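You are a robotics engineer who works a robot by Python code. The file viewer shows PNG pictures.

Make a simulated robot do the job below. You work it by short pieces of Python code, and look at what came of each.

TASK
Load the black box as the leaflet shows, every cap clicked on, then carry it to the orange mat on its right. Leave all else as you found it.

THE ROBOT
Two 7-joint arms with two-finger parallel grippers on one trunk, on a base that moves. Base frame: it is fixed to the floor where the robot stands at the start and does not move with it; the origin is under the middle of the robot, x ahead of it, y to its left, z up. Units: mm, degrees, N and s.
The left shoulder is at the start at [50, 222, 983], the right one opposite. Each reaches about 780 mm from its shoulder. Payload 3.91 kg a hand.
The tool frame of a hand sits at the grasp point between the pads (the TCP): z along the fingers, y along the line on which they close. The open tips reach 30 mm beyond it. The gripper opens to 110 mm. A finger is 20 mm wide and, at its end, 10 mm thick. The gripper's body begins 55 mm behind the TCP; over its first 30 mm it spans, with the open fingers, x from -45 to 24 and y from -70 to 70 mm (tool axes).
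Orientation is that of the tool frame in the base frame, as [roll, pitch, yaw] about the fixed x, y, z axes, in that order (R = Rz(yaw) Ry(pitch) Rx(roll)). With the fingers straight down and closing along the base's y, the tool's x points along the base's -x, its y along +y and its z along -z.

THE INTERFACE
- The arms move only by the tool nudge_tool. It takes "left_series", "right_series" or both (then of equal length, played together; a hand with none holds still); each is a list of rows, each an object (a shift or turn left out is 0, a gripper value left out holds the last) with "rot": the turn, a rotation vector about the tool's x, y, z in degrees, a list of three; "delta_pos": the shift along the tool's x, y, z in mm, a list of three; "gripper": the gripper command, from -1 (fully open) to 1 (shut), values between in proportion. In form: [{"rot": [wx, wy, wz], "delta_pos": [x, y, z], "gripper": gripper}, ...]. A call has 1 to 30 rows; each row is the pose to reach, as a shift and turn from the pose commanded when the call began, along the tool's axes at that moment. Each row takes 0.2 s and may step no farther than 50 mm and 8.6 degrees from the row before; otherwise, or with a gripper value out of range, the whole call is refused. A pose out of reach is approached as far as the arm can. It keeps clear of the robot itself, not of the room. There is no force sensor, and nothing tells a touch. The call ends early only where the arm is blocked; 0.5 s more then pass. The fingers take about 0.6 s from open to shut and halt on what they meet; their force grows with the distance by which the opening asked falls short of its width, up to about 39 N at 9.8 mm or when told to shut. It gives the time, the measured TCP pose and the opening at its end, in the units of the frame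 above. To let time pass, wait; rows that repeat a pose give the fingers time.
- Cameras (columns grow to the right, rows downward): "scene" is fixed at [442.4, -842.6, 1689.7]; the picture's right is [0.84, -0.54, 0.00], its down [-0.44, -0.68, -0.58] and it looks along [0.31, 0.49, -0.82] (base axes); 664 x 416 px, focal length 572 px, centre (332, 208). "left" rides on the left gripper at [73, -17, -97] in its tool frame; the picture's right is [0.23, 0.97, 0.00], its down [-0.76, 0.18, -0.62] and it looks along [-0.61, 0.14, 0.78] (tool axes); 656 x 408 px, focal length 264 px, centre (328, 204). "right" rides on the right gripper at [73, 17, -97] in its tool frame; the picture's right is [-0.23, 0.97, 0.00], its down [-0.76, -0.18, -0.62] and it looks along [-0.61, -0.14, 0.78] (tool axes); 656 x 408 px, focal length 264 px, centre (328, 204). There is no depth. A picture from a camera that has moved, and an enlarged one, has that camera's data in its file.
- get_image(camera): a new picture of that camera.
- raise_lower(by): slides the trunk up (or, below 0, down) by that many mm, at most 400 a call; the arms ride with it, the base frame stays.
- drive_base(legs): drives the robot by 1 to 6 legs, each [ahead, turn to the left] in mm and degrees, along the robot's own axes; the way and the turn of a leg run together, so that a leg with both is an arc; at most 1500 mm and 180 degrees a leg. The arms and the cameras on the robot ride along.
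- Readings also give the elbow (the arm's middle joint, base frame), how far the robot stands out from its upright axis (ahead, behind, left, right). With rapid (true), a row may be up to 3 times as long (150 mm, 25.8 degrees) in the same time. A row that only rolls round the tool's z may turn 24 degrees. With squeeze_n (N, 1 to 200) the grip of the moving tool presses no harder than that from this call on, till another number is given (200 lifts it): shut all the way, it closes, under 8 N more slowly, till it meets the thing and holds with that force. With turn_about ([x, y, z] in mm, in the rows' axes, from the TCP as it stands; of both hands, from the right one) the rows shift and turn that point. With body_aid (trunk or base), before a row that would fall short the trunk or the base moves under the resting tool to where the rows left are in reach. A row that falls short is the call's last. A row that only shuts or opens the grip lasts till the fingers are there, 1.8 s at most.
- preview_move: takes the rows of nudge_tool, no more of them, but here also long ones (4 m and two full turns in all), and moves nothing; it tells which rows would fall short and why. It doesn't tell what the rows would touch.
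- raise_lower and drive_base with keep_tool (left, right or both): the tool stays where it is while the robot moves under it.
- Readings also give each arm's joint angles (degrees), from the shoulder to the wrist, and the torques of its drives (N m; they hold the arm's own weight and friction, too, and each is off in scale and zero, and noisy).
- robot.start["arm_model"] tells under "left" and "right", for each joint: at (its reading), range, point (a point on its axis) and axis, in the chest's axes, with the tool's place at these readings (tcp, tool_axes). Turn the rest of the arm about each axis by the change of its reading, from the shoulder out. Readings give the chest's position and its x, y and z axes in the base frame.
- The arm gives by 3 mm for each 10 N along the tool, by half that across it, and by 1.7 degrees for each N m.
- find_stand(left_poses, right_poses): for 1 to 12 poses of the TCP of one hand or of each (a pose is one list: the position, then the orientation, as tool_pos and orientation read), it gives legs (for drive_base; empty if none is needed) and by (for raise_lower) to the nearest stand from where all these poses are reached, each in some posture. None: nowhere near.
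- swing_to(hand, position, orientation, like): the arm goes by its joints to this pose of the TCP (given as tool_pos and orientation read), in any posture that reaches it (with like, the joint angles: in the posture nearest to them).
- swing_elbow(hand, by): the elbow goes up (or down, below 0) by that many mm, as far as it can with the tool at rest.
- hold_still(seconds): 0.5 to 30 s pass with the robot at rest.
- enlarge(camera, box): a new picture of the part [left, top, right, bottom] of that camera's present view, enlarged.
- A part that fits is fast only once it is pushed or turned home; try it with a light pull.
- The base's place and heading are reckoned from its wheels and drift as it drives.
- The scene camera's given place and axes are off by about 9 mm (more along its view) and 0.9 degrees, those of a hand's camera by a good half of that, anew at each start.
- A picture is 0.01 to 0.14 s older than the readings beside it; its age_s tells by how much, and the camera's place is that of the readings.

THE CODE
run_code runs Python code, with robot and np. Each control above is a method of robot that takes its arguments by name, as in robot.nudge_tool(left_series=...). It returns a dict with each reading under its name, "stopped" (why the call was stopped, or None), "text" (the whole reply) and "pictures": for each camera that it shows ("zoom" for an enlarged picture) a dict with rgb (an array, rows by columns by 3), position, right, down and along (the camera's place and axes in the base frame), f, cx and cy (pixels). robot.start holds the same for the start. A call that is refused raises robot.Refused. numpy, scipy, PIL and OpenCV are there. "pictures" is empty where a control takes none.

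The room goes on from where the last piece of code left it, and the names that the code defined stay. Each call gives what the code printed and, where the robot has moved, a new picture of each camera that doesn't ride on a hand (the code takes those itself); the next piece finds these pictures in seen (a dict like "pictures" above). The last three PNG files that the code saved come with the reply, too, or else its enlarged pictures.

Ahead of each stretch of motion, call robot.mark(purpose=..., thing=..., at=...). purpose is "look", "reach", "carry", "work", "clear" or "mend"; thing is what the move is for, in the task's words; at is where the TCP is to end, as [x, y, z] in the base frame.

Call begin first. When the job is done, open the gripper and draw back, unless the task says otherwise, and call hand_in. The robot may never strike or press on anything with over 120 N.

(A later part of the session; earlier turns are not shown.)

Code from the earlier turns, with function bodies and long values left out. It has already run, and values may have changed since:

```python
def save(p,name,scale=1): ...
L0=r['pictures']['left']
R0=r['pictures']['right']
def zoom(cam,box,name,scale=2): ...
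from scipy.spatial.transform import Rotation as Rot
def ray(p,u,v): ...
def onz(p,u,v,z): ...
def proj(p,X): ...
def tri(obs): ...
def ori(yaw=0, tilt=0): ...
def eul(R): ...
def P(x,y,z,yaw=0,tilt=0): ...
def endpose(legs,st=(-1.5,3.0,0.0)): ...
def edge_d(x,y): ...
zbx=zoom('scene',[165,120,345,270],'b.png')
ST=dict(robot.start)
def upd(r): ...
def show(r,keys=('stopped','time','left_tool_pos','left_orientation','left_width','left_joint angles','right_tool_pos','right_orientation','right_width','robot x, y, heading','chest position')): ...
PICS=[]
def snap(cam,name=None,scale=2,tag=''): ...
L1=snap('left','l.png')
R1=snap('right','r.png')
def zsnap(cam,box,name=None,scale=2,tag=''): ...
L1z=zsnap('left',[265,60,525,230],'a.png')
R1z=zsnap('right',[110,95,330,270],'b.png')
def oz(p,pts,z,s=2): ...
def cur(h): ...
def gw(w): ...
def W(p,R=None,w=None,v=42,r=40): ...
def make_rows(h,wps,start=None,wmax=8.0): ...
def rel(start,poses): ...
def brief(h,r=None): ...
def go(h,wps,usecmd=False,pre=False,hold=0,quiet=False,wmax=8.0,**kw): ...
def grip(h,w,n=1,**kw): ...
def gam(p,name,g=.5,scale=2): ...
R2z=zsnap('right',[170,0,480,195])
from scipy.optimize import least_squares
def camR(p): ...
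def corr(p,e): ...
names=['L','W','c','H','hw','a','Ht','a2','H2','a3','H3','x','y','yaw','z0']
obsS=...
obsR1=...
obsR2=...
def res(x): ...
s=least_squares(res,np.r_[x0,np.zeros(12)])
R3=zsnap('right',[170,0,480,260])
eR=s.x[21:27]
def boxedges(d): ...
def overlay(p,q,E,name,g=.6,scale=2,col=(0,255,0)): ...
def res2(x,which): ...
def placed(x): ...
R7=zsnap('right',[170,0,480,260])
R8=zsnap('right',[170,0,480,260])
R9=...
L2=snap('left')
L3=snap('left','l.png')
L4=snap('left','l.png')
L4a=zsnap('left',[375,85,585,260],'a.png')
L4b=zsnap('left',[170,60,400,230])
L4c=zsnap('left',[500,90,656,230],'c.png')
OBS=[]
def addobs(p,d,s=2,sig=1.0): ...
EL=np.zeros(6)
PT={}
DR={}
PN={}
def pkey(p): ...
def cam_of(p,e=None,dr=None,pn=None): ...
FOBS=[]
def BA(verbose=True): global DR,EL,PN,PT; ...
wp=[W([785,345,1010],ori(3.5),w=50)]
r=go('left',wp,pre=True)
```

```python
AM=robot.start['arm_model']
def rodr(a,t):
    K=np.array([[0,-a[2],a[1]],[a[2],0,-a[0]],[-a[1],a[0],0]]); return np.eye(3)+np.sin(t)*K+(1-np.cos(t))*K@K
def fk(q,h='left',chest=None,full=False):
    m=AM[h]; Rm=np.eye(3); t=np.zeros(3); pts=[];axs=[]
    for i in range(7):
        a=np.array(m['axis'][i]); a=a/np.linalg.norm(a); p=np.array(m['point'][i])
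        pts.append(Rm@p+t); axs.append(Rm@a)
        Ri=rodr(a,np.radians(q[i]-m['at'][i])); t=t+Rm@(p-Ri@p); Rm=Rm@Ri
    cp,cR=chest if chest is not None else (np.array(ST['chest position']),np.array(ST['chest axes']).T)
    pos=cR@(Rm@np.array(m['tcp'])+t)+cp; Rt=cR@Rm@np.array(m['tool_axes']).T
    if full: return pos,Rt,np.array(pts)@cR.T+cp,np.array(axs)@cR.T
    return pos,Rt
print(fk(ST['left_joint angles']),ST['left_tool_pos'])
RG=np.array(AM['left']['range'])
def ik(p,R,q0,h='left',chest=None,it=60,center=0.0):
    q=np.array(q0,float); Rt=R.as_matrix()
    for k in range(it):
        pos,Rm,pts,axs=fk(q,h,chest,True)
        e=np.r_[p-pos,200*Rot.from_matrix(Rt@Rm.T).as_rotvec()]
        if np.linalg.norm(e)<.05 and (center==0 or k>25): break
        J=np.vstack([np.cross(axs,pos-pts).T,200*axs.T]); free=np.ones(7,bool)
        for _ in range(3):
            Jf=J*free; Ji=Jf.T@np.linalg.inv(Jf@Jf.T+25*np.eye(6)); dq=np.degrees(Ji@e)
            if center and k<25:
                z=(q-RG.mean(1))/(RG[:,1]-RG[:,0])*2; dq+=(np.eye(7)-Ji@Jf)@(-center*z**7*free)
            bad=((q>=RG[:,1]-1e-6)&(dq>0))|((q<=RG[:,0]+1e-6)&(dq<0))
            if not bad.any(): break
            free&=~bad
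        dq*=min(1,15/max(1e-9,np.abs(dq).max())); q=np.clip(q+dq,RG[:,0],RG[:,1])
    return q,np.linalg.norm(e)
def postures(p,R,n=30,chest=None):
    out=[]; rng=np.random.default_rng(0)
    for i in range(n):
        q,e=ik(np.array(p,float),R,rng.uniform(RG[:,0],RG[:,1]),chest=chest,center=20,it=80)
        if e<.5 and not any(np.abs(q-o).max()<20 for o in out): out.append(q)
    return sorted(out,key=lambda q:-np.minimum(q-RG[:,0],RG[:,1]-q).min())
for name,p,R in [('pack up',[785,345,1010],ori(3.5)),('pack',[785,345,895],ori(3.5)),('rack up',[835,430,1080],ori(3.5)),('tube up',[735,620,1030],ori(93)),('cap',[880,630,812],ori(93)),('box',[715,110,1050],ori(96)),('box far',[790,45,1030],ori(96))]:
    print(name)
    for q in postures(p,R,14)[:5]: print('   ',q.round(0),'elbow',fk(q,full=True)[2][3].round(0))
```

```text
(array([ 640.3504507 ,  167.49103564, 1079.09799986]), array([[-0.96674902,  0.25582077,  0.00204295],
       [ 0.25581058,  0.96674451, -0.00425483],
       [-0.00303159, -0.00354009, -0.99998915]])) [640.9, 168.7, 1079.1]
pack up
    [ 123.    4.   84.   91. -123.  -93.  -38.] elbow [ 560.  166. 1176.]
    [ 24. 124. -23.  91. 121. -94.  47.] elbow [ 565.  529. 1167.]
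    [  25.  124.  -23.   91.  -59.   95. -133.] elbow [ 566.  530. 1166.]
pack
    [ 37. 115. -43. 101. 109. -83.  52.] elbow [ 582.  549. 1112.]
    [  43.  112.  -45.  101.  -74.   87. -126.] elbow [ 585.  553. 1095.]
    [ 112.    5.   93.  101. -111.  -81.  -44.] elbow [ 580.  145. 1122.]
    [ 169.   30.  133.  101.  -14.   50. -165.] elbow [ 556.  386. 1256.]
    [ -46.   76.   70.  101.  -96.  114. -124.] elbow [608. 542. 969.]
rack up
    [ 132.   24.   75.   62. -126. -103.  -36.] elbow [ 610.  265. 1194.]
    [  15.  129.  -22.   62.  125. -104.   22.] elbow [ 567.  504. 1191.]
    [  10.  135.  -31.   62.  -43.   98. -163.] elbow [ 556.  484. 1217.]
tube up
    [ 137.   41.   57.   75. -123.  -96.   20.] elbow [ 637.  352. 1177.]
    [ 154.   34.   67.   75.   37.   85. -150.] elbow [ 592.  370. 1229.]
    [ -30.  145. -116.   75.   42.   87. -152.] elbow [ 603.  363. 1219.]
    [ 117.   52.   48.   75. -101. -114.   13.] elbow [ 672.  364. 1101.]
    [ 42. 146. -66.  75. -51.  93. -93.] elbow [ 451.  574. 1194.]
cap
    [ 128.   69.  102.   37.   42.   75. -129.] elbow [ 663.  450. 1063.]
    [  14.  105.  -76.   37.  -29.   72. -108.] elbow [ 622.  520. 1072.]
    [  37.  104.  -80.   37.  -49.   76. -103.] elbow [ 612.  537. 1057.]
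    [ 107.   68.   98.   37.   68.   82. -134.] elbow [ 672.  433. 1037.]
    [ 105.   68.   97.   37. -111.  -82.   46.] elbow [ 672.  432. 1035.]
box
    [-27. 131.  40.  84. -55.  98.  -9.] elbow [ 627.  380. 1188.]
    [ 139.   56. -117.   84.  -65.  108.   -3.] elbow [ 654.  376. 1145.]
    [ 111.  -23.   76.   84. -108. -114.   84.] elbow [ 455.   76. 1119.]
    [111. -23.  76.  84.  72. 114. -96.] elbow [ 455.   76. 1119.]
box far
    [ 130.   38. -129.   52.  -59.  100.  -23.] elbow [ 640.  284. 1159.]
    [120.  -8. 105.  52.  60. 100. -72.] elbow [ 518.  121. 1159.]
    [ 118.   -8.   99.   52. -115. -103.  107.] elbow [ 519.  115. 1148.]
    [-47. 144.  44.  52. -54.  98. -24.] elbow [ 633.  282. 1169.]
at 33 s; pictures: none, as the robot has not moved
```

```python
q0=np.array(ST['left_joint angles'])
for z in (1010,1050):
  for seed in ([25,124,-23,91,-59,95,-133],[0,120,0,91,-59,95,-133],[50,120,-45,91,-59,95,-133]):
    q1,e=ik(np.array([785,345,z]),ori(3.5),seed)
    print(z,q1.round(0),e.round(2))
    print('   ',[ (fk(q0+(q1-q0)*t)[0]+30*fk(q0+(q1-q0)*t)[1][:,2]).round().tolist() for t in np.linspace(0,1,8)])
```

```text
1010 [  25.  124.  -23.   91.  -59.   95. -133.] 0.01
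    [[640.0, 167.0, 1049.0], [653.0, 163.0, 1004.0], [673.0, 179.0, 963.0], [697.0, 213.0, 932.0], [722.0, 260.0, 915.0], [745.0, 309.0, 918.0], [766.0, 343.0, 943.0], [785.0, 345.0, 980.0]]
1010 [  29.  119.  -20.   91.  -65.  100. -130.] 0.0
    [[640.0, 167.0, 1049.0], [654.0, 163.0, 1009.0], [674.0, 177.0, 972.0], [698.0, 208.0, 942.0], [724.0, 251.0, 924.0], [747.0, 298.0, 925.0], [767.0, 335.0, 946.0], [785.0, 345.0, 980.0]]
1010 [  32.  114.  -19.   91.  -69.  105. -128.] 0.02
    [[640.0, 167.0, 1049.0], [655.0, 163.0, 1013.0], [675.0, 175.0, 979.0], [700.0, 204.0, 951.0], [725.0, 244.0, 933.0], [748.0, 290.0, 931.0], [768.0, 328.0, 948.0], [785.0, 345.0, 980.0]]
1050 [  21.  126.  -16.   85.  -57.  100. -135.] 0.02
    [[640.0, 167.0, 1049.0], [655.0, 166.0, 1006.0], [677.0, 186.0, 968.0], [703.0, 225.0, 940.0], [729.0, 277.0, 929.0], [751.0, 327.0, 941.0], [770.0, 355.0, 976.0], [785.0, 345.0, 1020.0]]
1050 [  23.  121.  -13.   85.  -62.  104. -132.] 0.0
    [[640.0, 167.0, 1049.0], [656.0, 165.0, 1010.0], [678.0, 184.0, 975.0], [705.0, 220.0, 948.0], [730.0, 269.0, 937.0], [753.0, 318.0, 946.0], [771.0, 349.0, 978.0], [785.0, 345.0, 1020.0]]
1050 [  25.  116.   -8.   85.  -67.  110. -129.] 0.0
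    [[640.0, 167.0, 1049.0], [656.0, 165.0, 1015.0], [679.0, 181.0, 983.0], [706.0, 215.0, 958.0], [732.0, 261.0, 946.0], [754.0, 308.0, 953.0], [772.0, 341.0, 980.0], [785.0, 345.0, 1020.0]]
at 33 s; pictures: none, as the robot has not moved
```

```python
q1,e=ik(np.array([785,345,1080]),ori(3.5),[20,128,-14,80,-56,102,-135]); print(q1.round(0),e)
robot.mark(purpose='reach',thing='cold pack',at=[785,345,1080])
try:
    r=upd(robot.swing_to(hand='left',position=[785,345,1080],orientation=P(0,0,0,3.5)[3:],like=[float(a) for a in q1])); brief('left',r); print(r['text'][-300:])
    L5=snap('left','l.png')
except robot.Refused as ex: print('refused',ex)
```

```text
[  18.  128.  -12.   80.  -55.  104. -137.] 0.0001905576169935909
left t 38.4 stop None pos [785.3, 344.3, 1080.8] yaw 3.4 z-axis [-0.002  0.002 -1.   ] w 109.8 
   q [17.3, 128.4, -12.1, 80.2, -54.7, 103.6, -136.9] tau [3.28, 10.58, 4.76, -2.78, -0.05, -0.09, 0.09] chest z 1013.3
02, 0.01, -0.03]
right_elbow: [-119.9, -165.8, 1067.4]
trunk travel left (down, up): [-254.0, 228.0]
robot x, y, heading: [175.1, 255.5, -55.6]
stands out: [421.0, 293.0, 598.0, 549.0]
chest position: [177.9, 261.2, 1013.3]
chest axes: [[0.5687, -0.8225, 0.0], [0.8225, 0.5687, 0.0], [0.0, 0.0, 1.0]]
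at 38 s; pictures: scene, l.png
```

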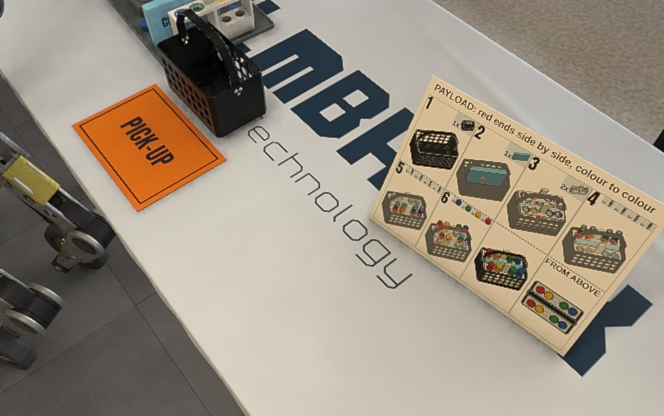

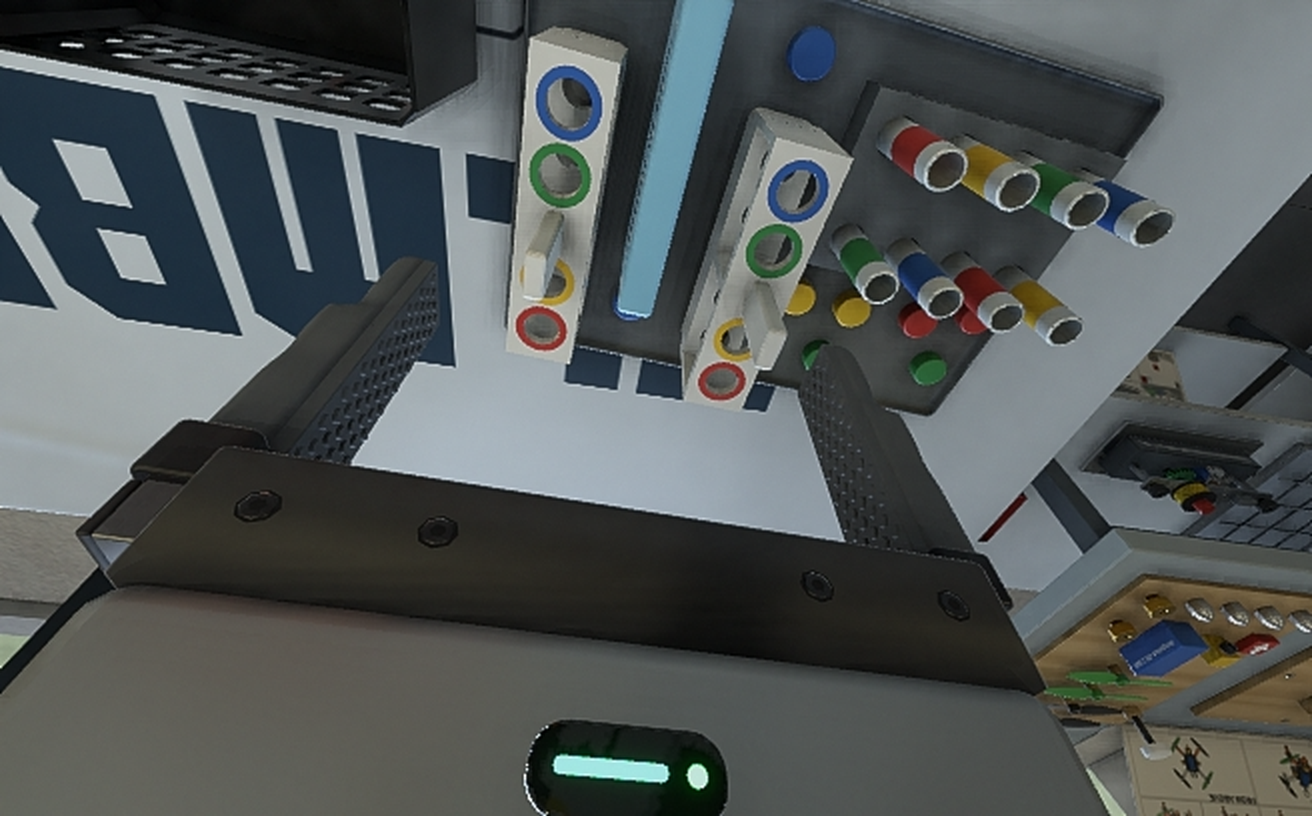

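```python
L5a=zsnap('left',[200,0,460,210],'a.png')
L5b=zsnap('left',[380,10,610,215],'b.png')
L5c=zsnap('left',[0,0,280,190],'c.png')
```

```text
at 38 s; pictures: a.png, b.png, c.png
```

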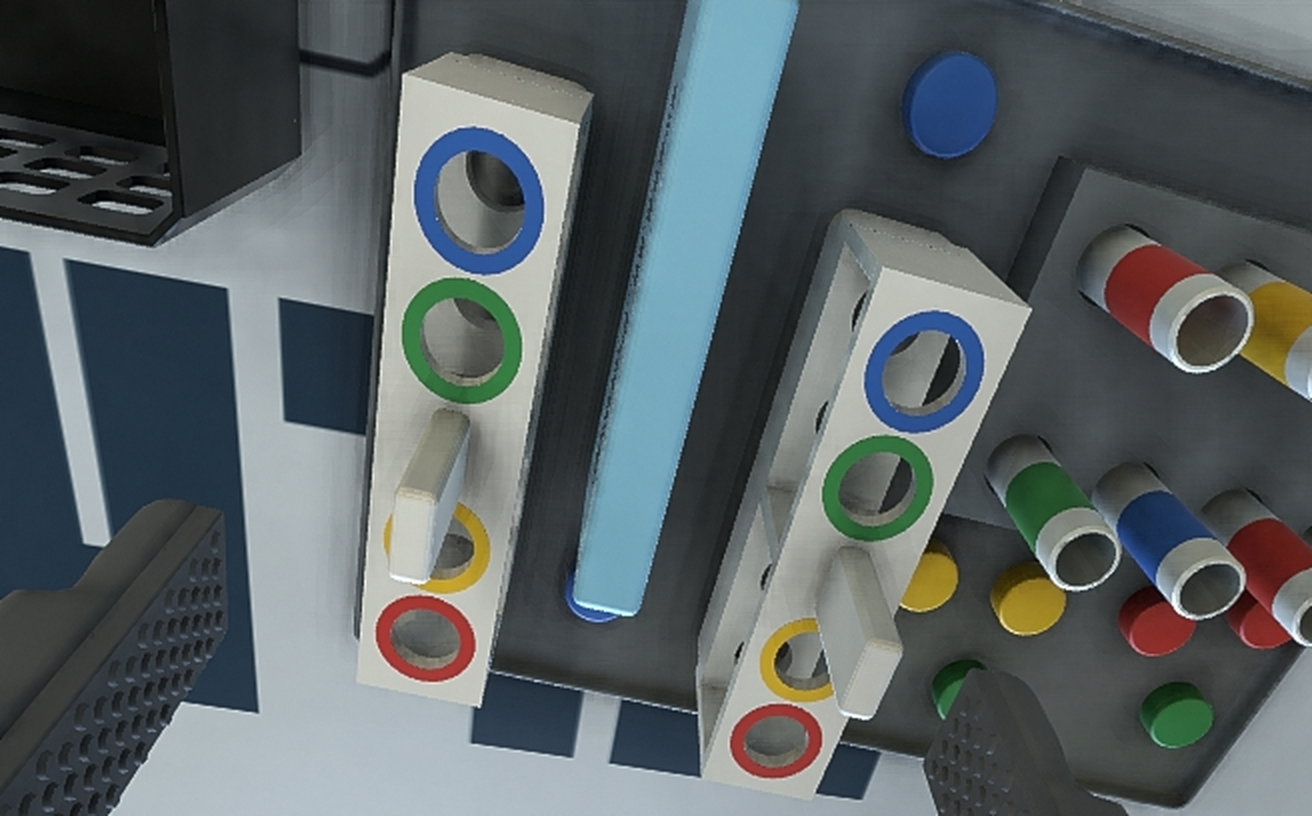

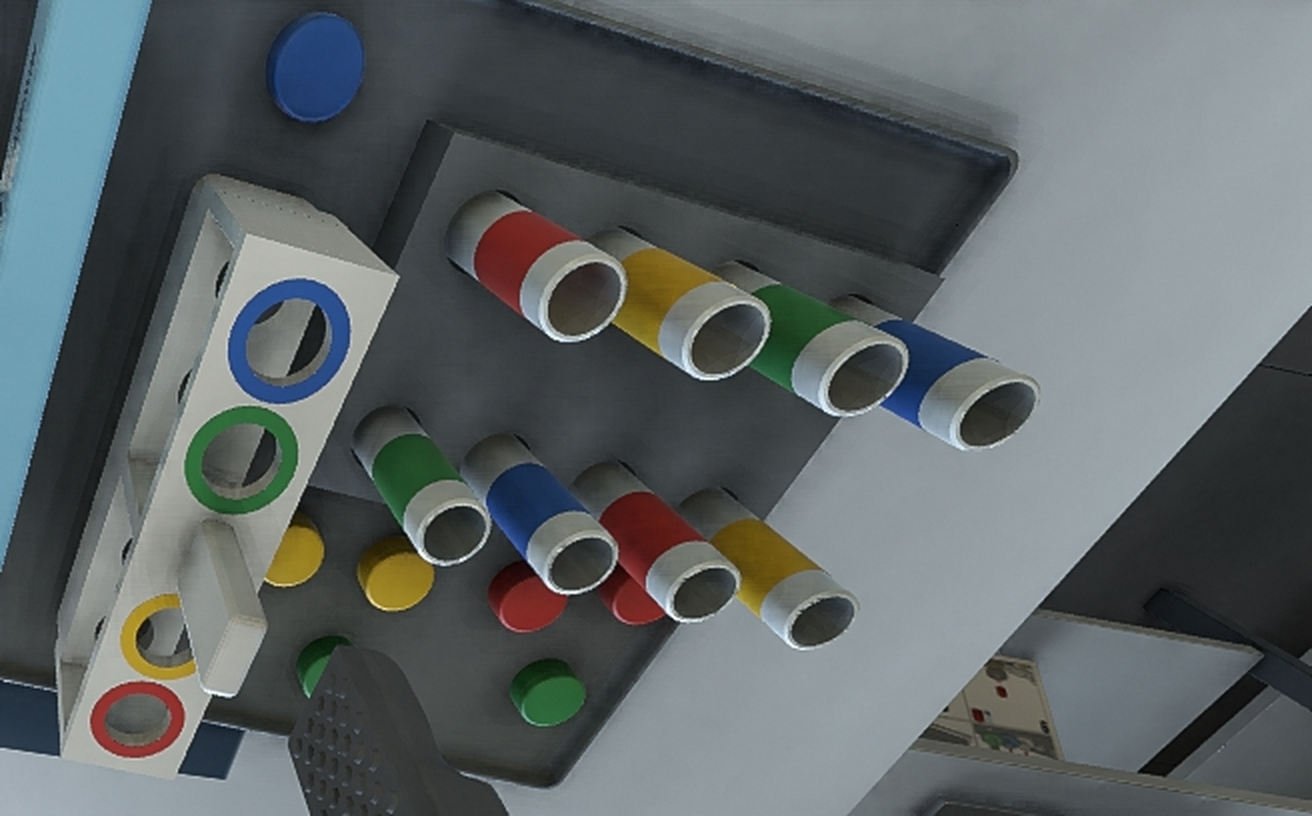

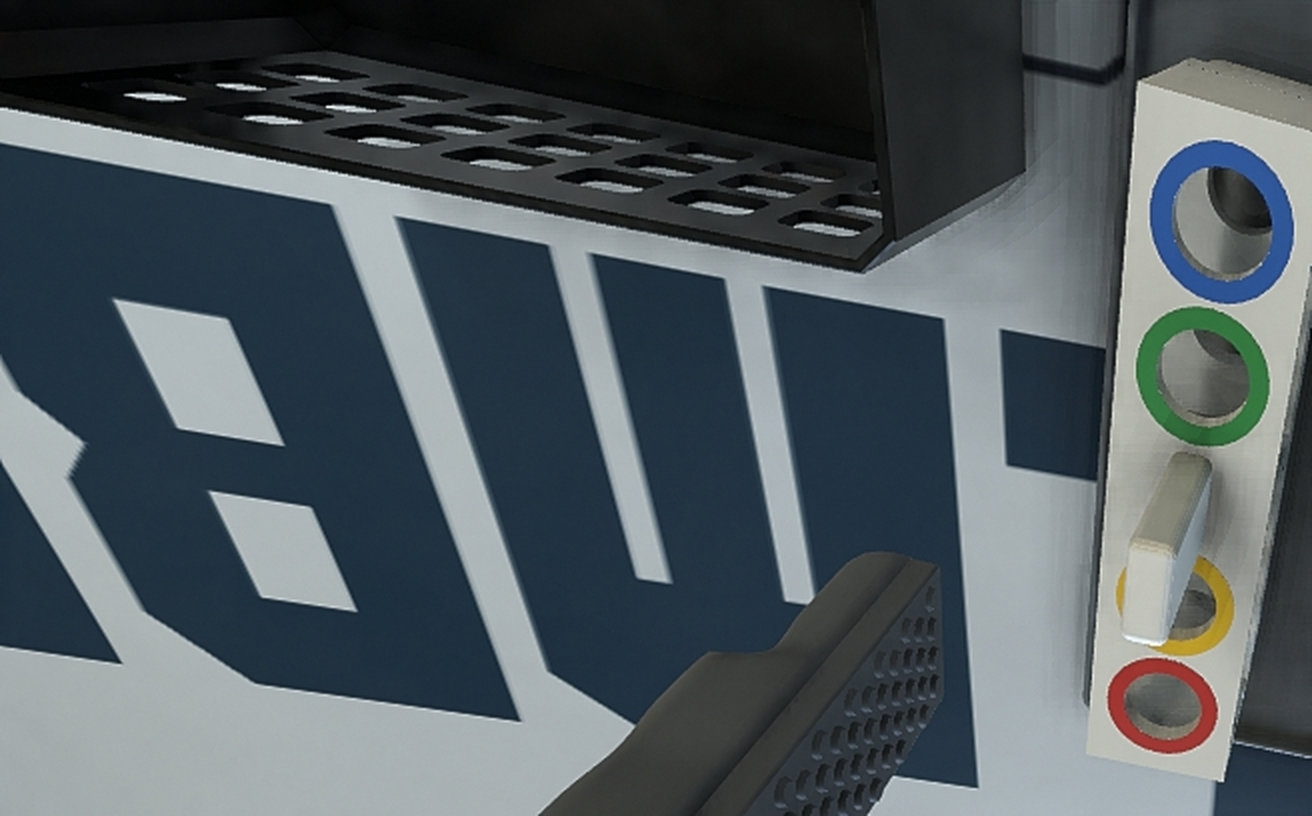

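```python
addobs(L5a,dict(r1b=(479,201),r1g=(462,341),r1y=(437,546),r1r=(426,639),r2b=(925,372),r2g=(877,488),r2r=(776,741),r1nr=(401,74),r1nl=(581,123),r1fr=(358,680),r1fl=(480,707),r2nr=(881,266),r2nl=(1031,310),r2fr=(701,777),r2fl=(812,800),pk_fr=(575,607),pk_fl=(637,616),st_nr=(1083,167),cb1=(954,107),m1=(258,713),tb2nr=(868,642),tb2nl=(902,645),tb2fr=(837,712),tb2fl=(871,719)))
addobs(L5b,dict(t0=(585,298),t1=(727,338),t2=(865,376),t3=(997,413),t4=(455,532),t5=(582,562),t6=(705,592),t7=(823,621)))
addobs(L5c,dict(m2=(672,583),m3=(637,578),m4=(783,601),m5=(945,320),m6=(763,286),b1=(521,721),b2=(357,611),b3=(285,446),b4=(113,299),b5=(252,682),i1=(1000,330),i2=(1007,465),bxc1=(864,272),bxc2=(895,240)))
addobs(L4b,dict(m2=(720,808),m3=(695,811),m4=(813,799),m7=(837,797),bxc1=(1017,667),bxc2=(1045,641)))
addobs(L4a,dict(m1=(63,758)))
addobs(L4,dict(b1=(547,503)),sig=1.5)
addobs(L1,dict(m5=(514,271),i1=(532,279),i2=(533,315),m6=(457,265),b1=(327,398)),sig=.8)
OBS[:]=[o for o in OBS if not(o[1]=='b1' and o[0] is not L5c)]
sol=BA()
F1=zsnap('left',[170,120,260,190],'a.png'); F2=zsnap('left',[380,160,470,230],'b.png')
```

```text
EL [ 2.8  -1.95 -1.57 -0.55 -0.33 -0.33] sd [2.97 2.99 3.   0.27 0.27 0.26] drift {1: [-1.67, 0.25, -0.42], 2: [-2.03, -0.31, -0.02]} rms 0.54 max 3.8
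r1b [775.8 293.4 846.6] [3.7 3.5 3.9]
r1g [814.2 295.2 847.5] [4.  3.6 4.6]
r1y [885.  298.6 844.7] [4.8 3.8 5.2]
r1r [923.6 300.5 845. ] [4.7 3.9 4.3]
r2b [782.1 434.6 847.4] [3.7 3.4 4.1]
r2g [820.3 435.9 848. ] [3.9 3.5 4.2]
r2y [890.3 439.1 846.9] [4.8 4.  4.8]
r2r [927.5 441.2 847.8] [4.7 3.9 4.4]
r1nr [752.4 268.3 847. ] [3.6 3.5 3.9]
r1nl [749.6 316.1 847.6] [3.6 3.3 3.9]
r1fr [948.1 278.5 846.7] [4.9 4.1 4.3]
r2nr [758.1 408.2 848.1] [3.6 3.3 4.1]
r2nl [756.5 456.7 847.3] [3.5 3.3 4.1]
r2fl [952.2 466.8 847.2] [5.1 4.1 4.6]
t0 [745.5 509.6 851.9] [3.5 3.3 4.2]
t1 [742.4 554.8 854.7] [3.5 3.4 4.3]
t2 [740.  602.2 853.7] [3.5 3.7 4.7]
t3 [737.5 649.5 854.1] [3.6 3.9 4.7]
t6 [815.2 606.5 853.9] [4.  4.  4.5]
t7 [812.4 652.1 855.5] [4.1 4.5 5. ]
tb2nr [842.2 430.9 913.5] [3.8 3.5 3.9]
tb2nl [840.8 441.1 913.9] [3.8 3.5 4. ]
tb2fr [868.4 432.5 913.2] [4.  3.6 4. ]
tb2fl [868.6 444.1 912.4] [4.  3.6 4. ]
st_nr [721.7 481.4 772. ] [3.6 3.3 4.6]
pk_nr [708.8 338.7 854.5] [3.5 3.3 4.4]
pk_nl [708.2 363.  851.4] [3.5 3.3 4.3]
pk_fr [889.6 350.3 853.1] [4.9 3.8 5.4]
pk_fl [886.5 372.  853.5] [4.9 3.8 5.5]
pk_br [708.3 340.2 740.2] [3.9 3.6 5.8]
pk_bl [705.8 360.6 743.6] [3.8 3.5 5.7]
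cb1 [719.6 434.4 755.7] [3.7 3.3 4.6]
mat_r [690.3 -69.7 736.9] [4.7 5.9 7. ]
mat_l [655.3 233.3 738.8] [3.7 3.5 5.9]
m1 [1062.   214.9  736.4] [6.5 4.8 5.3]
t4 [820.9 512.5 853.4] [4.  3.8 4.5]
t5 [818.2 559.2 853.7] [4.  4.  4.6]
m2 [994.3  86.4 734.6] [5.9 5.  5.1]
m3 [994.3  74.3 737.1] [5.9 5.1 5. ]
m4 [987.7 131.8 736.8] [5.8 4.8 5. ]
m5 [862.8 186.9 716.6] [5.6 4.9 9.6]
m6 [865.9 127.3 728.8] [5.5 5.4 8.6]
i1 [852.8 212.8 740.7] [5.3 4.5 9. ]
i2 [906.5 215.8 727.9] [ 6.7  4.8 10.8]
bxc1 [809.3 210.9 862.8] [3.9 3.8 3.9]
bxc2 [799.3 218.7 863.4] [3.9 3.7 3.8]
at 38 s; pictures: a.png, b.png
```

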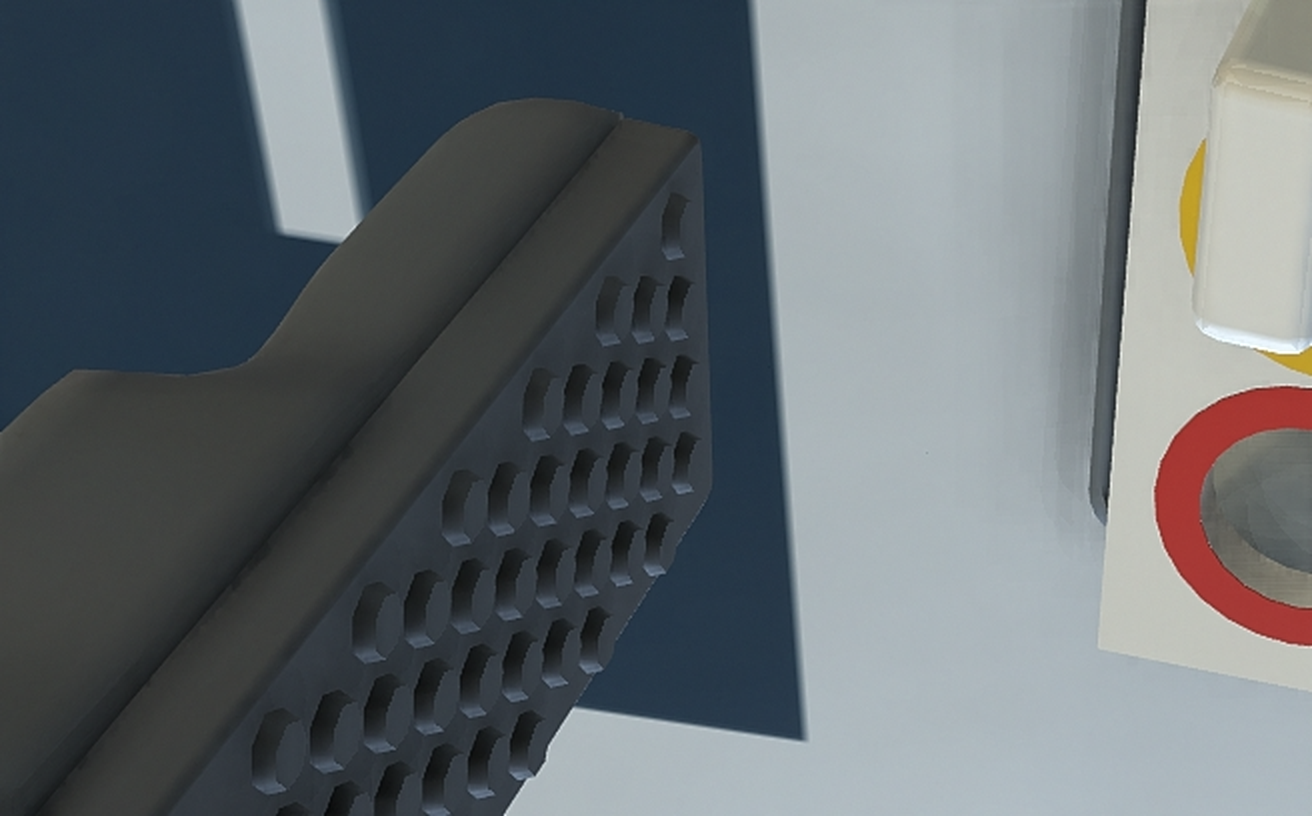

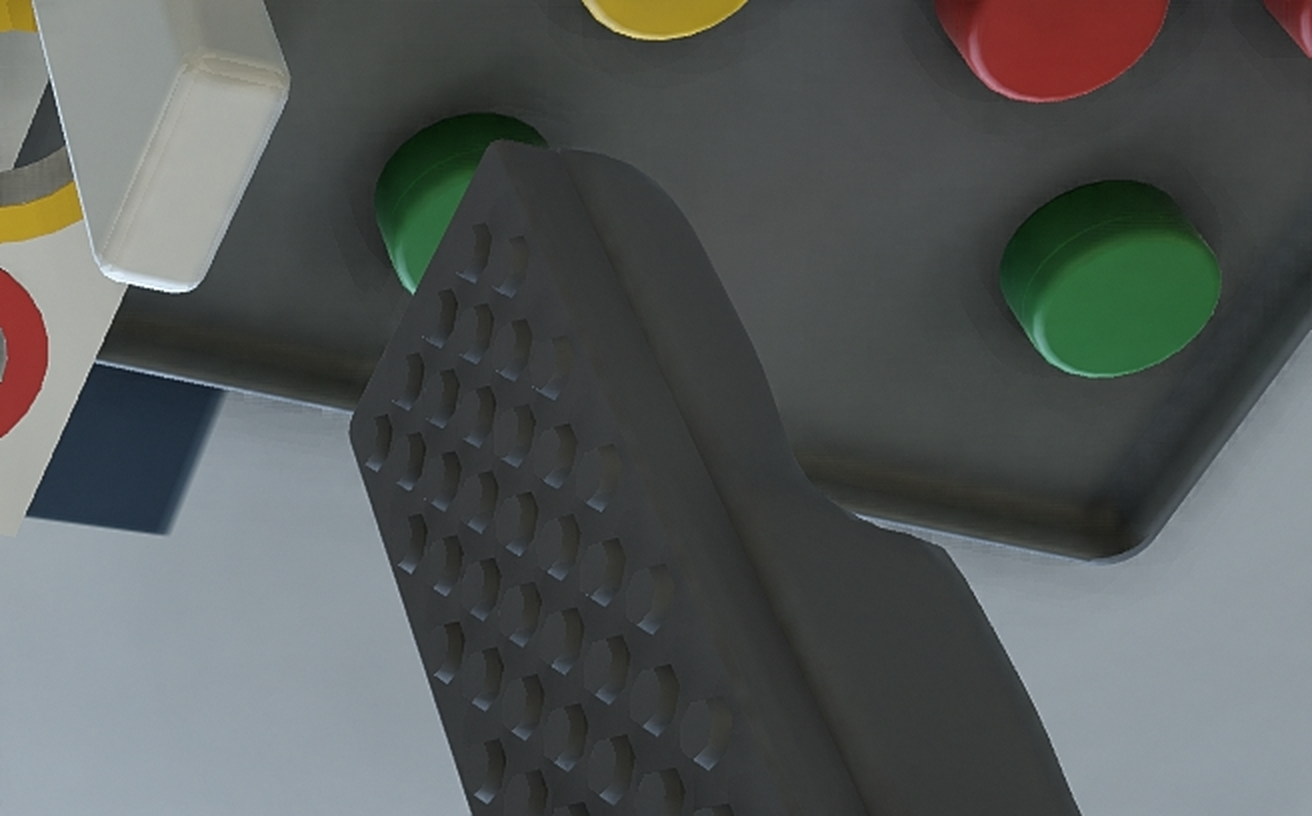

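```python
for e in (np.zeros(6),eR):
    a,b,c_,d=corr(R2z,e),corr(R3,e),corr(R7,e),corr(R8,e)
    print(tri([(a,1211/2,604/2),(b,1142/2,547/2)]),tri([(a,1254/2,499/2),(b,1187/2,461/2)]),tri([(a,1019/2,133/2),(b,989/2,147/2)]))
    print(tri([(b,1142/2,547/2),(c_,1283/2,590/2)]),tri([(b,989/2,147/2),(c_,1254/2,78/2)]),tri([(a,1019/2,133/2),(c_,1254/2,78/2)]))
    a=corr(R1,e); b=corr(R9,e)
    print('matcorner',tri([(a,647/2,321/2),(b,187/2,715/2)]), 'R0-R1',tri([(corr(R0,e),1041/2,296/2),(a,543/2,52/2)]))
print('L0-L1 mat',tri([(cam_of(L0),504/2,348/2),(cam_of(L1),215/2,18/2)]),tri([(cam_of(L0),504/2,348/2),(cam_of(L4b),166/2,170/2)]))
for p in (L4,L4a,L4b,L5,L5a,R2z,R3,R7): print(p['position'],p['tp'],p['f'],p['cx'],p['cy'],p['rgb'].shape)
```

```text
(array([ 898.6, -290.5,  771.5]), [0.3, 0.3]) (array([ 892. , -249.5,  773.6]), [0.2, 0.2]) (array([ 765.2, -164.3,  777.9]), [0.6, 0.6])
(array([ 911.4, -297.6,  754.8]), [1.0, 1.0]) (array([ 738.5, -143.2,  822.6]), [20.8, 20.8]) (array([ 759.3, -143.4,  779.1]), [21.1, 21.1])
matcorner (array([592.5, -11.6, 887.8]), [33.3, 33.3]) R0-R1 (array([472.7, -83.6, 756.2]), [0.9, 0.9])
(array([ 902.8, -293.8,  771.3]), [0.3, 0.3]) (array([ 896.3, -252.7,  773.1]), [0.2, 0.2]) (array([ 769.7, -167.1,  774.4]), [0.5, 0.5])
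(array([ 913.4, -299.7,  757.6]), [0.9, 0.9]) (array([ 741.1, -145.6,  823.8]), [20.8, 20.8]) (array([ 762.6, -145.9,  779.6]), [21.2, 21.2])
matcorner (array([595.7, -11.1, 890. ]), [31.8, 31.8]) R0-R1 (array([476.6, -81.5, 756.8]), [0.7, 0.7])
L0-L1 mat (array([689.7, -68. , 739.2]), [1.0, 1.0]) (array([689.5, -68.3, 740.5]), [0.3, 0.3])
[ 566.4  169.8 1175.8] [ 640.9  168.7 1079.1] 263.9 328.0 204.0 (408, 656, 3)
[ 566.4  169.8 1175.8] [ 640.9  168.7 1079.1] 615.3 -26.4 277.4 (408, 656, 3)
[ 566.4  169.8 1175.8] [ 640.9  168.7 1079.1] 633.4 431.2 345.6 (408, 656, 3)
[ 714.2  324.5 1177.4] [ 785.3  344.3 1080.8] 263.9 328.0 204.0 (408, 656, 3)
[ 714.2  324.5 1177.4] [ 785.3  344.3 1080.8] 512.8 324.1 396.3 (408, 656, 3)
[ 657.6 -150.8 1158.9] [ 672.4 -223.9 1060.5] 552.2 334.3 426.8 (408, 656, 3)
[ 657.3 -145.5 1075.4] [ 672.2 -217.8  977.4] 414.2 332.7 320.1 (408, 656, 3)
[ 577.7 -136.2 1075.3] [ 594.7 -209.2  977.7] 414.2 332.7 320.1 (408, 656, 3)
at 38 s; pictures: none, as the robot has not moved
```

```python
# camera in tool frame, from the start pictures
def toolcam(p):
    R=Rot.from_euler('xyz',p['to'],degrees=True).inv()
    return R.apply(np.array(p['position'])-p['tp']),R.as_matrix()@camR(p)
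for p in PICS:
    if p['cam']=='left' and p['f']==263.9:
        t,Rm=toolcam(p); print(t.round(1),Rm[:,0].round(4),Rm[:,2].round(4))
print(robot.get_image(camera='left').keys())
```

```text
[ 72.9 -16.3 -98.3] [ 0.2262  0.9741 -0.0014] [-0.6062  0.1419  0.7826]
[ 72.  -17.7 -98. ] [ 0.2254  0.9742 -0.0012] [-0.6055  0.141   0.7832]
[ 71.  -16.3 -97.9] [0.2241 0.9746 0.0001] [-0.6065  0.1394  0.7827]
[ 72.2 -18.  -96.8] [0.2245 0.9745 0.001 ] [-0.6075  0.1393  0.7821]
[ 72.3 -15.4 -96.5] [ 0.2274  0.9738 -0.    ] [-0.608   0.1419  0.7812]
dict_keys(['stopped', 'text', 'taken', 'pictures'])
at 38 s; pictures: none, as the robot has not moved
```

```python
a13=np.radians(13.0); sp=0.623; cp_=np.sqrt(1-sp*sp)
_r=np.array([np.sin(a13),np.cos(a13),0]); _a=np.array([-sp*np.cos(a13),sp*np.sin(a13),cp_]); CT_R=np.stack([_r,np.cross(_a,_r),_a],1); CT_t=np.array([72.7,-16.8,-97.4])
print(CT_R.T.round(3))
def toolpic(p,e=None):
    q=dict(p); q['position']=CT_t.copy(); q['right'],q['down'],q['along']=CT_R.T
    return q if e is None else corr(q,e)
def onplane(q,u,v,ax,val):
    o,d=ray(q,u,v); return o+d*(val-o[ax])/d[ax]
for e in (np.zeros(6),EL):
    print('e',e.round(2))
    for p,uv,y in ((F1,(701,138),-54.9),(F1,(711,497),-54.9),(F2,(493,141),54.9),(F2,(349,430),54.9)):
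        q=toolpic(p,e); print(onplane(q,uv[0]/2,uv[1]/2,1,y).round(1),onplane(q,uv[0]/2,uv[1]/2,2,30).round(1))
    q=toolpic(L5,e)
    for x in (12,15,18,21,24): print(x,[onplane(q,u/2,v/2,0,x).round(1).tolist() for u,v in ((222,448),(985,562),(110,586),(1044,693))])
    print('finger',[onplane(q,u/2,v/2,0,10).round(1).tolist() for u,v in ((398,263),(357,303),(332,306),(213,421),(183,421),(262,430),(133,470))])
    print('finger2',[onplane(q,u/2,v/2,0,10).round(1).tolist() for u,v in ((853,352),(878,407),(902,415),(962,548),(988,557))])
```

```text
[[ 0.225  0.974  0.   ]
 [-0.762  0.176 -0.623]
 [-0.607  0.14   0.782]]
e [0. 0. 0. 0. 0. 0.]
[ 12.4 -54.9  19.3] [  6.9 -58.4  30. ]
[ -4.2 -54.9  19.3] [-11.3 -58.4  30. ]
[-2.2 54.9 47.1] [ 6.7 46.4 30. ]
[-22.5  54.9  47.2] [-11.2  46.4  30. ]
12 [[12.0, -63.1, -44.9], [12.0, 53.6, -44.5], [12.0, -61.5, -65.7], [12.0, 50.9, -65.7]]
15 [[15.0, -60.8, -47.5], [15.0, 50.1, -47.1], [15.0, -59.3, -67.3], [15.0, 47.5, -67.3]]
18 [[18.0, -58.5, -50.1], [18.0, 46.6, -49.7], [18.0, -57.1, -68.9], [18.0, 44.2, -68.8]]
21 [[21.0, -56.2, -52.7], [21.0, 43.1, -52.4], [21.0, -54.9, -70.4], [21.0, 40.9, -70.4]]
24 [[24.0, -53.9, -55.3], [24.0, 39.6, -55.0], [24.0, -52.7, -72.0], [24.0, 37.5, -72.0]]
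finger [[10.0, -64.3, 20.4], [10.0, -64.9, 0.1], [10.0, -68.4, -2.7], [10.0, -68.6, -38.4], [10.0, -72.0, -39.3], [10.0, -61.9, -38.6], [10.0, -71.7, -49.0]]
finger2 [[10.0, 52.0, 22.9], [10.0, 50.6, -1.3], [10.0, 56.2, -2.7], [10.0, 52.6, -40.4], [10.0, 57.1, -41.5]]
e [ 2.8  -1.95 -1.57 -0.55 -0.33 -0.33]
[ 11.7 -54.9  23.1] [  8.  -57.2  30. ]
[ -5.7 -54.9  22.9] [-10.5 -57.3  30. ]
[ 0.9 54.9 43.8] [ 8.2 48.1 30. ]
[-19.   54.9  43.6] [-9.9 48.2 30. ]
12 [[12.0, -63.0, -43.8], [12.0, 58.4, -42.6], [12.0, -61.5, -65.3], [12.0, 56.0, -64.6]]
15 [[15.0, -60.7, -46.3], [15.0, 55.0, -45.2], [15.0, -59.3, -66.8], [15.0, 52.7, -66.1]]
18 [[18.0, -58.5, -48.8], [18.0, 51.5, -47.8], [18.0, -57.1, -68.4], [18.0, 49.4, -67.7]]
21 [[21.0, -56.2, -51.4], [21.0, 48.1, -50.4], [21.0, -54.9, -69.9], [21.0, 46.0, -69.2]]
24 [[24.0, -53.9, -53.9], [24.0, 44.6, -52.9], [24.0, -52.7, -71.4], [24.0, 42.7, -70.7]]
finger [[10.0, -64.0, 22.5], [10.0, -64.7, 2.0], [10.0, -68.3, -0.9], [10.0, -68.7, -37.2], [10.0, -72.2, -38.2], [10.0, -61.7, -37.4], [10.0, -71.9, -48.2]]
finger2 [[10.0, 55.4, 25.9], [10.0, 54.5, 1.5], [10.0, 60.3, 0.1], [10.0, 57.3, -38.5], [10.0, 62.0, -39.6]]
at 38 s; pictures: none, as the robot has not moved
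```

```python
def fixpose(p):
    if p.get('fixed') or p['cam']!='left': return p
    U,_,Vt=np.linalg.svd(camR(p)); R1_=Rot.from_matrix(U@Vt@CT_R.T); t1=np.array(p['position'])-R1_.apply(CT_t)
    R2_=Rot.from_euler('xyz',p['to'],degrees=True); t2=p['tp']
    if np.linalg.norm(t1-t2)<4: Rm=Rot.concatenate([R1_,R2_]).mean(); t=(t1+t2)/2
    else: Rm,t=R1_,t1; print('pose mismatch',t1-t2)
    p['Tp'],p['TR']=t,Rm; p['position']=t+Rm.apply(CT_t); p['right'],p['down'],p['along']=(Rm.as_matrix()@CT_R).T; p['fixed']=True
    return p
for p in PICS: fixpose(p)
_snap,_zsnap=snap,zsnap
def snap(*a,**k): return fixpose(_snap(*a,**k))
def zsnap(*a,**k): return fixpose(_zsnap(*a,**k))
FOBS[:]=[(toolpic(F1),np.array([9.5,-54.9,30]),np.array([701,138])/2,4),(toolpic(F1),np.array([-9.5,-54.9,30]),np.array([711,497])/2,4),
 (toolpic(F2),np.array([9.5,54.9,30]),np.array([493,141])/2,4),(toolpic(F2),np.array([-9.5,54.9,30]),np.array([349,430])/2,4)]
PN.clear(); sol=BA()
for e in (EL,):
    for p,uv,y in ((F1,(701,138),-54.9),(F1,(711,497),-54.9),(F2,(493,141),54.9),(F2,(349,430),54.9)):
        q=toolpic(p,e); print(onplane(q,uv[0]/2,uv[1]/2,2,30).round(1))
    q=toolpic(L5,e); print(q['position'])
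    for x in (12,15,18,21,24): print(x,[onplane(q,u/2,v/2,0,x).round(1).tolist() for u,v in ((222,448),(985,562),(110,586),(1044,693))])
    print('finger',[onplane(q,u/2,v/2,0,10).round(1).tolist() for u,v in ((398,263),(357,303),(332,306),(213,421),(183,421),(262,430),(133,470))])
    print('finger2',[onplane(q,u/2,v/2,0,10).round(1).tolist() for u,v in ((853,352),(878,407),(902,415),(962,548),(988,557))])
```

```text
EL [ 7.83 -1.27 -7.59 -0.6  -0.39 -0.21] sd [0.75 0.75 0.56 0.27 0.24 0.16] drift {1: [-0.84, 0.49, -0.4], 2: [-0.41, 0.11, -0.05]} rms 0.56 max 3.8
r1b [770.2 297.1 856.3] [1.5 0.9 2. ]
r1g [808.3 298.8 857.1] [2.  1.  3.1]
r1y [878.  301.9 854.5] [2.9 1.2 3.9]
r1r [916.2 303.7 854.9] [2.6 1.2 2.6]
r2b [776.9 436.6 857. ] [1.7 1.4 2.3]
r2g [814.6 437.8 857.6] [2.  1.4 2.4]
r2y [883.8 440.8 856.5] [3.2 2.2 3.3]
r2r [920.5 442.7 857.6] [2.9 1.8 2.8]
r1nr [747.1 272.4 856.7] [1.4 0.9 2. ]
r1nl [744.5 319.6 857.3] [1.4 0.9 2. ]
r1fr [940.3 281.9 856.7] [2.8 1.3 2.7]
r2nr [753.1 410.6 857.7] [1.6 1.3 2.3]
r2nl [751.7 458.5 856.9] [1.6 1.4 2.3]
r2fl [945. 468. 857.] [3.3 2.1 3.1]
t0 [741.  510.9 861.3] [1.7 1.7 2.5]
t1 [738.1 555.6 864.1] [1.7 1.9 2.6]
t2 [735.9 602.6 863. ] [1.8 2.6 3.2]
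t3 [733.5 649.4 863.4] [1.9 2.9 3.3]
t6 [810.2 606.6 863.3] [2.3 2.7 3. ]
t7 [807.6 651.8 864.8] [2.5 3.5 3.7]
tb2nr [836.3 432.7 922.4] [1.8 1.4 2.1]
tb2nl [835.  442.9 922.7] [1.9 1.4 2.1]
tb2fr [862.2 434.3 922.1] [2.  1.4 2.2]
tb2fl [862.4 445.7 921.3] [2.1 1.5 2.2]
st_nr [717.4 483.  782.6] [1.9 1.7 3.1]
pk_nr [704.2 342.  864.1] [1.6 1.2 2.8]
pk_nl [703.6 366.  861.1] [1.5 1.3 2.7]
pk_fr [882.8 353.  862.9] [3.2 1.3 4.2]
pk_fl [879.8 374.5 863.3] [3.2 1.4 4.2]
pk_br [703.8 343.5 751.4] [2.1 1.7 4.5]
pk_bl [701.4 363.7 754.7] [2.1 1.8 4.4]
cb1 [715.2 436.6 766.6] [1.9 1.5 3.1]
mat_r [685.2 -61.7 747. ] [2.6 4.  6.1]
mat_l [651.2 238.1 749.8] [1.8 1.3 4.7]
m1 [1052.3  219.   748. ] [4.5 1.9 3.9]
t4 [815.5 513.5 862.9] [2.2 2.2 2.9]
t5 [813.  559.7 863.2] [2.3 2.6 3.1]
m2 [985.1  92.4 746.2] [3.7 2.2 3.7]
m3 [985.1  80.4 748.6] [3.7 2.3 3.6]
m4 [978.8 137.2 748.3] [3.6 2.  3.6]
m5 [855.8 191.8 728.2] [3.9 2.9 8.7]
m6 [858.7 133.  740.1] [3.7 3.6 7.8]
i1 [846.  217.5 752.1] [3.7 2.5 8.3]
i2 [898.9 220.2 739.6] [ 5.2  2.8 10. ]
bxc1 [803.1 215.6 872.4] [1.6 1.  1.9]
bxc2 [793.2 223.3 873. ] [1.5 1.  1.9]
[  9.6 -54.8  30. ]
[ -9.7 -54.9  30. ]
[ 9.5 54.8 30. ]
[-9.4 54.9 30. ]
[  80.03855035  -10.4597545  -102.54671806]
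12 [[12.0, -62.2, -45.3], [12.0, 67.1, -44.4], [12.0, -60.6, -68.3], [12.0, 64.6, -67.7]]
15 [[15.0, -59.9, -47.8], [15.0, 63.7, -46.9], [15.0, -58.4, -69.8], [15.0, 61.3, -69.2]]
18 [[18.0, -57.7, -50.3], [18.0, 60.3, -49.5], [18.0, -56.2, -71.3], [18.0, 58.0, -70.8]]
21 [[21.0, -55.4, -52.9], [21.0, 56.8, -52.1], [21.0, -54.0, -72.8], [21.0, 54.6, -72.3]]
24 [[24.0, -53.1, -55.4], [24.0, 53.4, -54.6], [24.0, -51.8, -74.3], [24.0, 51.3, -73.8]]
finger [[10.0, -63.1, 25.2], [10.0, -63.9, 3.4], [10.0, -67.8, 0.4], [10.0, -68.2, -38.4], [10.0, -72.0, -39.4], [10.0, -60.7, -38.6], [10.0, -71.6, -50.1]]
finger2 [[10.0, 63.8, 28.2], [10.0, 62.8, 2.3], [10.0, 68.9, 0.8], [10.0, 65.8, -40.1], [10.0, 70.7, -41.3]]
at 38 s; pictures: none, as the robot has not moved
```

```python
oL4=[((355,197),'L-c,-W,0'),((961,111),'-(L-c),-W,0'),((993,137),'-L,-(W-c),0'),((984,243),'-(L-c),-W,H'),((1023,273),'-L,-(W-c),H'),((1045,641),'-L,W-c,H'),((1017,667),'-(L-c),W,H'),((213,343),'L-c,-W,H'),
((370,712),'a,-hw,Ht'),((394,767),'a,hw,Ht'),((812,670),'-a,-hw,Ht'),((824,726),'-a,hw,Ht'),((932,617),'-a2,-hw,H2'),((941,670),'-a2,hw,H2'),((288,687),'a2,-hw,H2'),((311,738),'a2,hw,H2'),((1027,505),'-a3,-hw,H3'),((1034,560),'-a3,hw,H3')]
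oL5=[((864,272),'-(L-c),W,H'),((895,240),'-L,W-c,H'),((1026,172),'-L,W-c,0')]
oL3=[((205,66),'L-c,-W,0'),((501,113),'-(L-c),-W,0'),((517,130),'-L,-(W-c),0'),((454,160),'-(L-c),-W,H'),((470,178),'-L,-(W-c),H'),((53,92),'L-c,-W,H'),((47,109),'L,-(W-c),H'),((485,345),'-L,W-c,H'),((473,357),'-(L-c),W,H')]
def res3(x):
    d=dict(zip(names,x)); out=[]
    Rz=Rot.from_euler('z',d['yaw'],degrees=True)
    for p,obs in((L4b,oL4),(L5c,oL5),(L3,oL3)):
        q=cam_of(p)
        for uv,ex in obs: out+=list((proj(q,Rz.apply(eval(ex,{},d))+[d['x'],d['y'],d['z0']])*2-uv)/2.)
    Rz=Rot.from_euler('z',-65,degrees=True)
    for i,(p,obs) in enumerate(((zbx,obsS),(R1z,obsR1),(R2z,obsR2))):
        q=corr(p,x[15+6*i:21+6*i])
        for uv,ex in obs: out+=list((proj(q,Rz.apply(eval(ex,{},d))+[671,-216,750])*2-uv)/2.5)
    out.append((d['z0']-749)/2)
    return np.array(out)
x1=s.x[:15].copy(); x1[:11]*=1.07; x1[11:]=[748,112,-83.5,749]
s4=least_squares(res3,np.r_[x1,np.zeros(18)]); BX=dict(zip(names,s4.x)); sd=np.sqrt(np.diag(np.linalg.inv(s4.jac.T@s4.jac)))
print({n:(float(round(v,1)),float(round(e,1))) for n,v,e in zip(names,s4.x,sd)}); print((s4.fun[:60]*2).round(0))
E=boxedges(BX); BP=np.array([BX['x'],BX['y'],BX['z0'],0,0,BX['yaw']])
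overlay(L4b,cam_of(L4b),placed(BP),'a.png'); overlay(L5c,cam_of(L5c),placed(BP),'b.png')
```

```text
{'L': (108.8, 0.2), 'W': (66.1, 0.2), 'c': (8.9, 0.2), 'H': (116.2, 0.7), 'hw': (8.5, 0.1), 'a': (51.4, 0.2), 'Ht': (204.1, 0.8), 'a2': (78.5, 0.2), 'H2': (188.5, 0.8), 'a3': (105.3, 0.3), 'H3': (144.3, 0.8), 'x': (748.2, 0.3), 'y': (109.2, 0.2), 'yaw': (-84.0, 0.1), 'z0': (755.7, 0.8)}
[ 1. -0.  0. -0. -2. -1.  1. -1.  1. -0. -0. -1.  0. -1. -0.  1. -0.  2.  3.  2. -1. -1. -1.  1. -1. -2. -3.  3. -5. -4.  1. -2.  3. -2. -0. -1. -0.  2.  2.
  1. -0. -1.  2. -1.  2.  3. -2.  2. -1. -1.  1.  1.  3.  2. -0.  1. -4.  4. -4.  1.]
at 38 s; pictures: a.png, b.png
```

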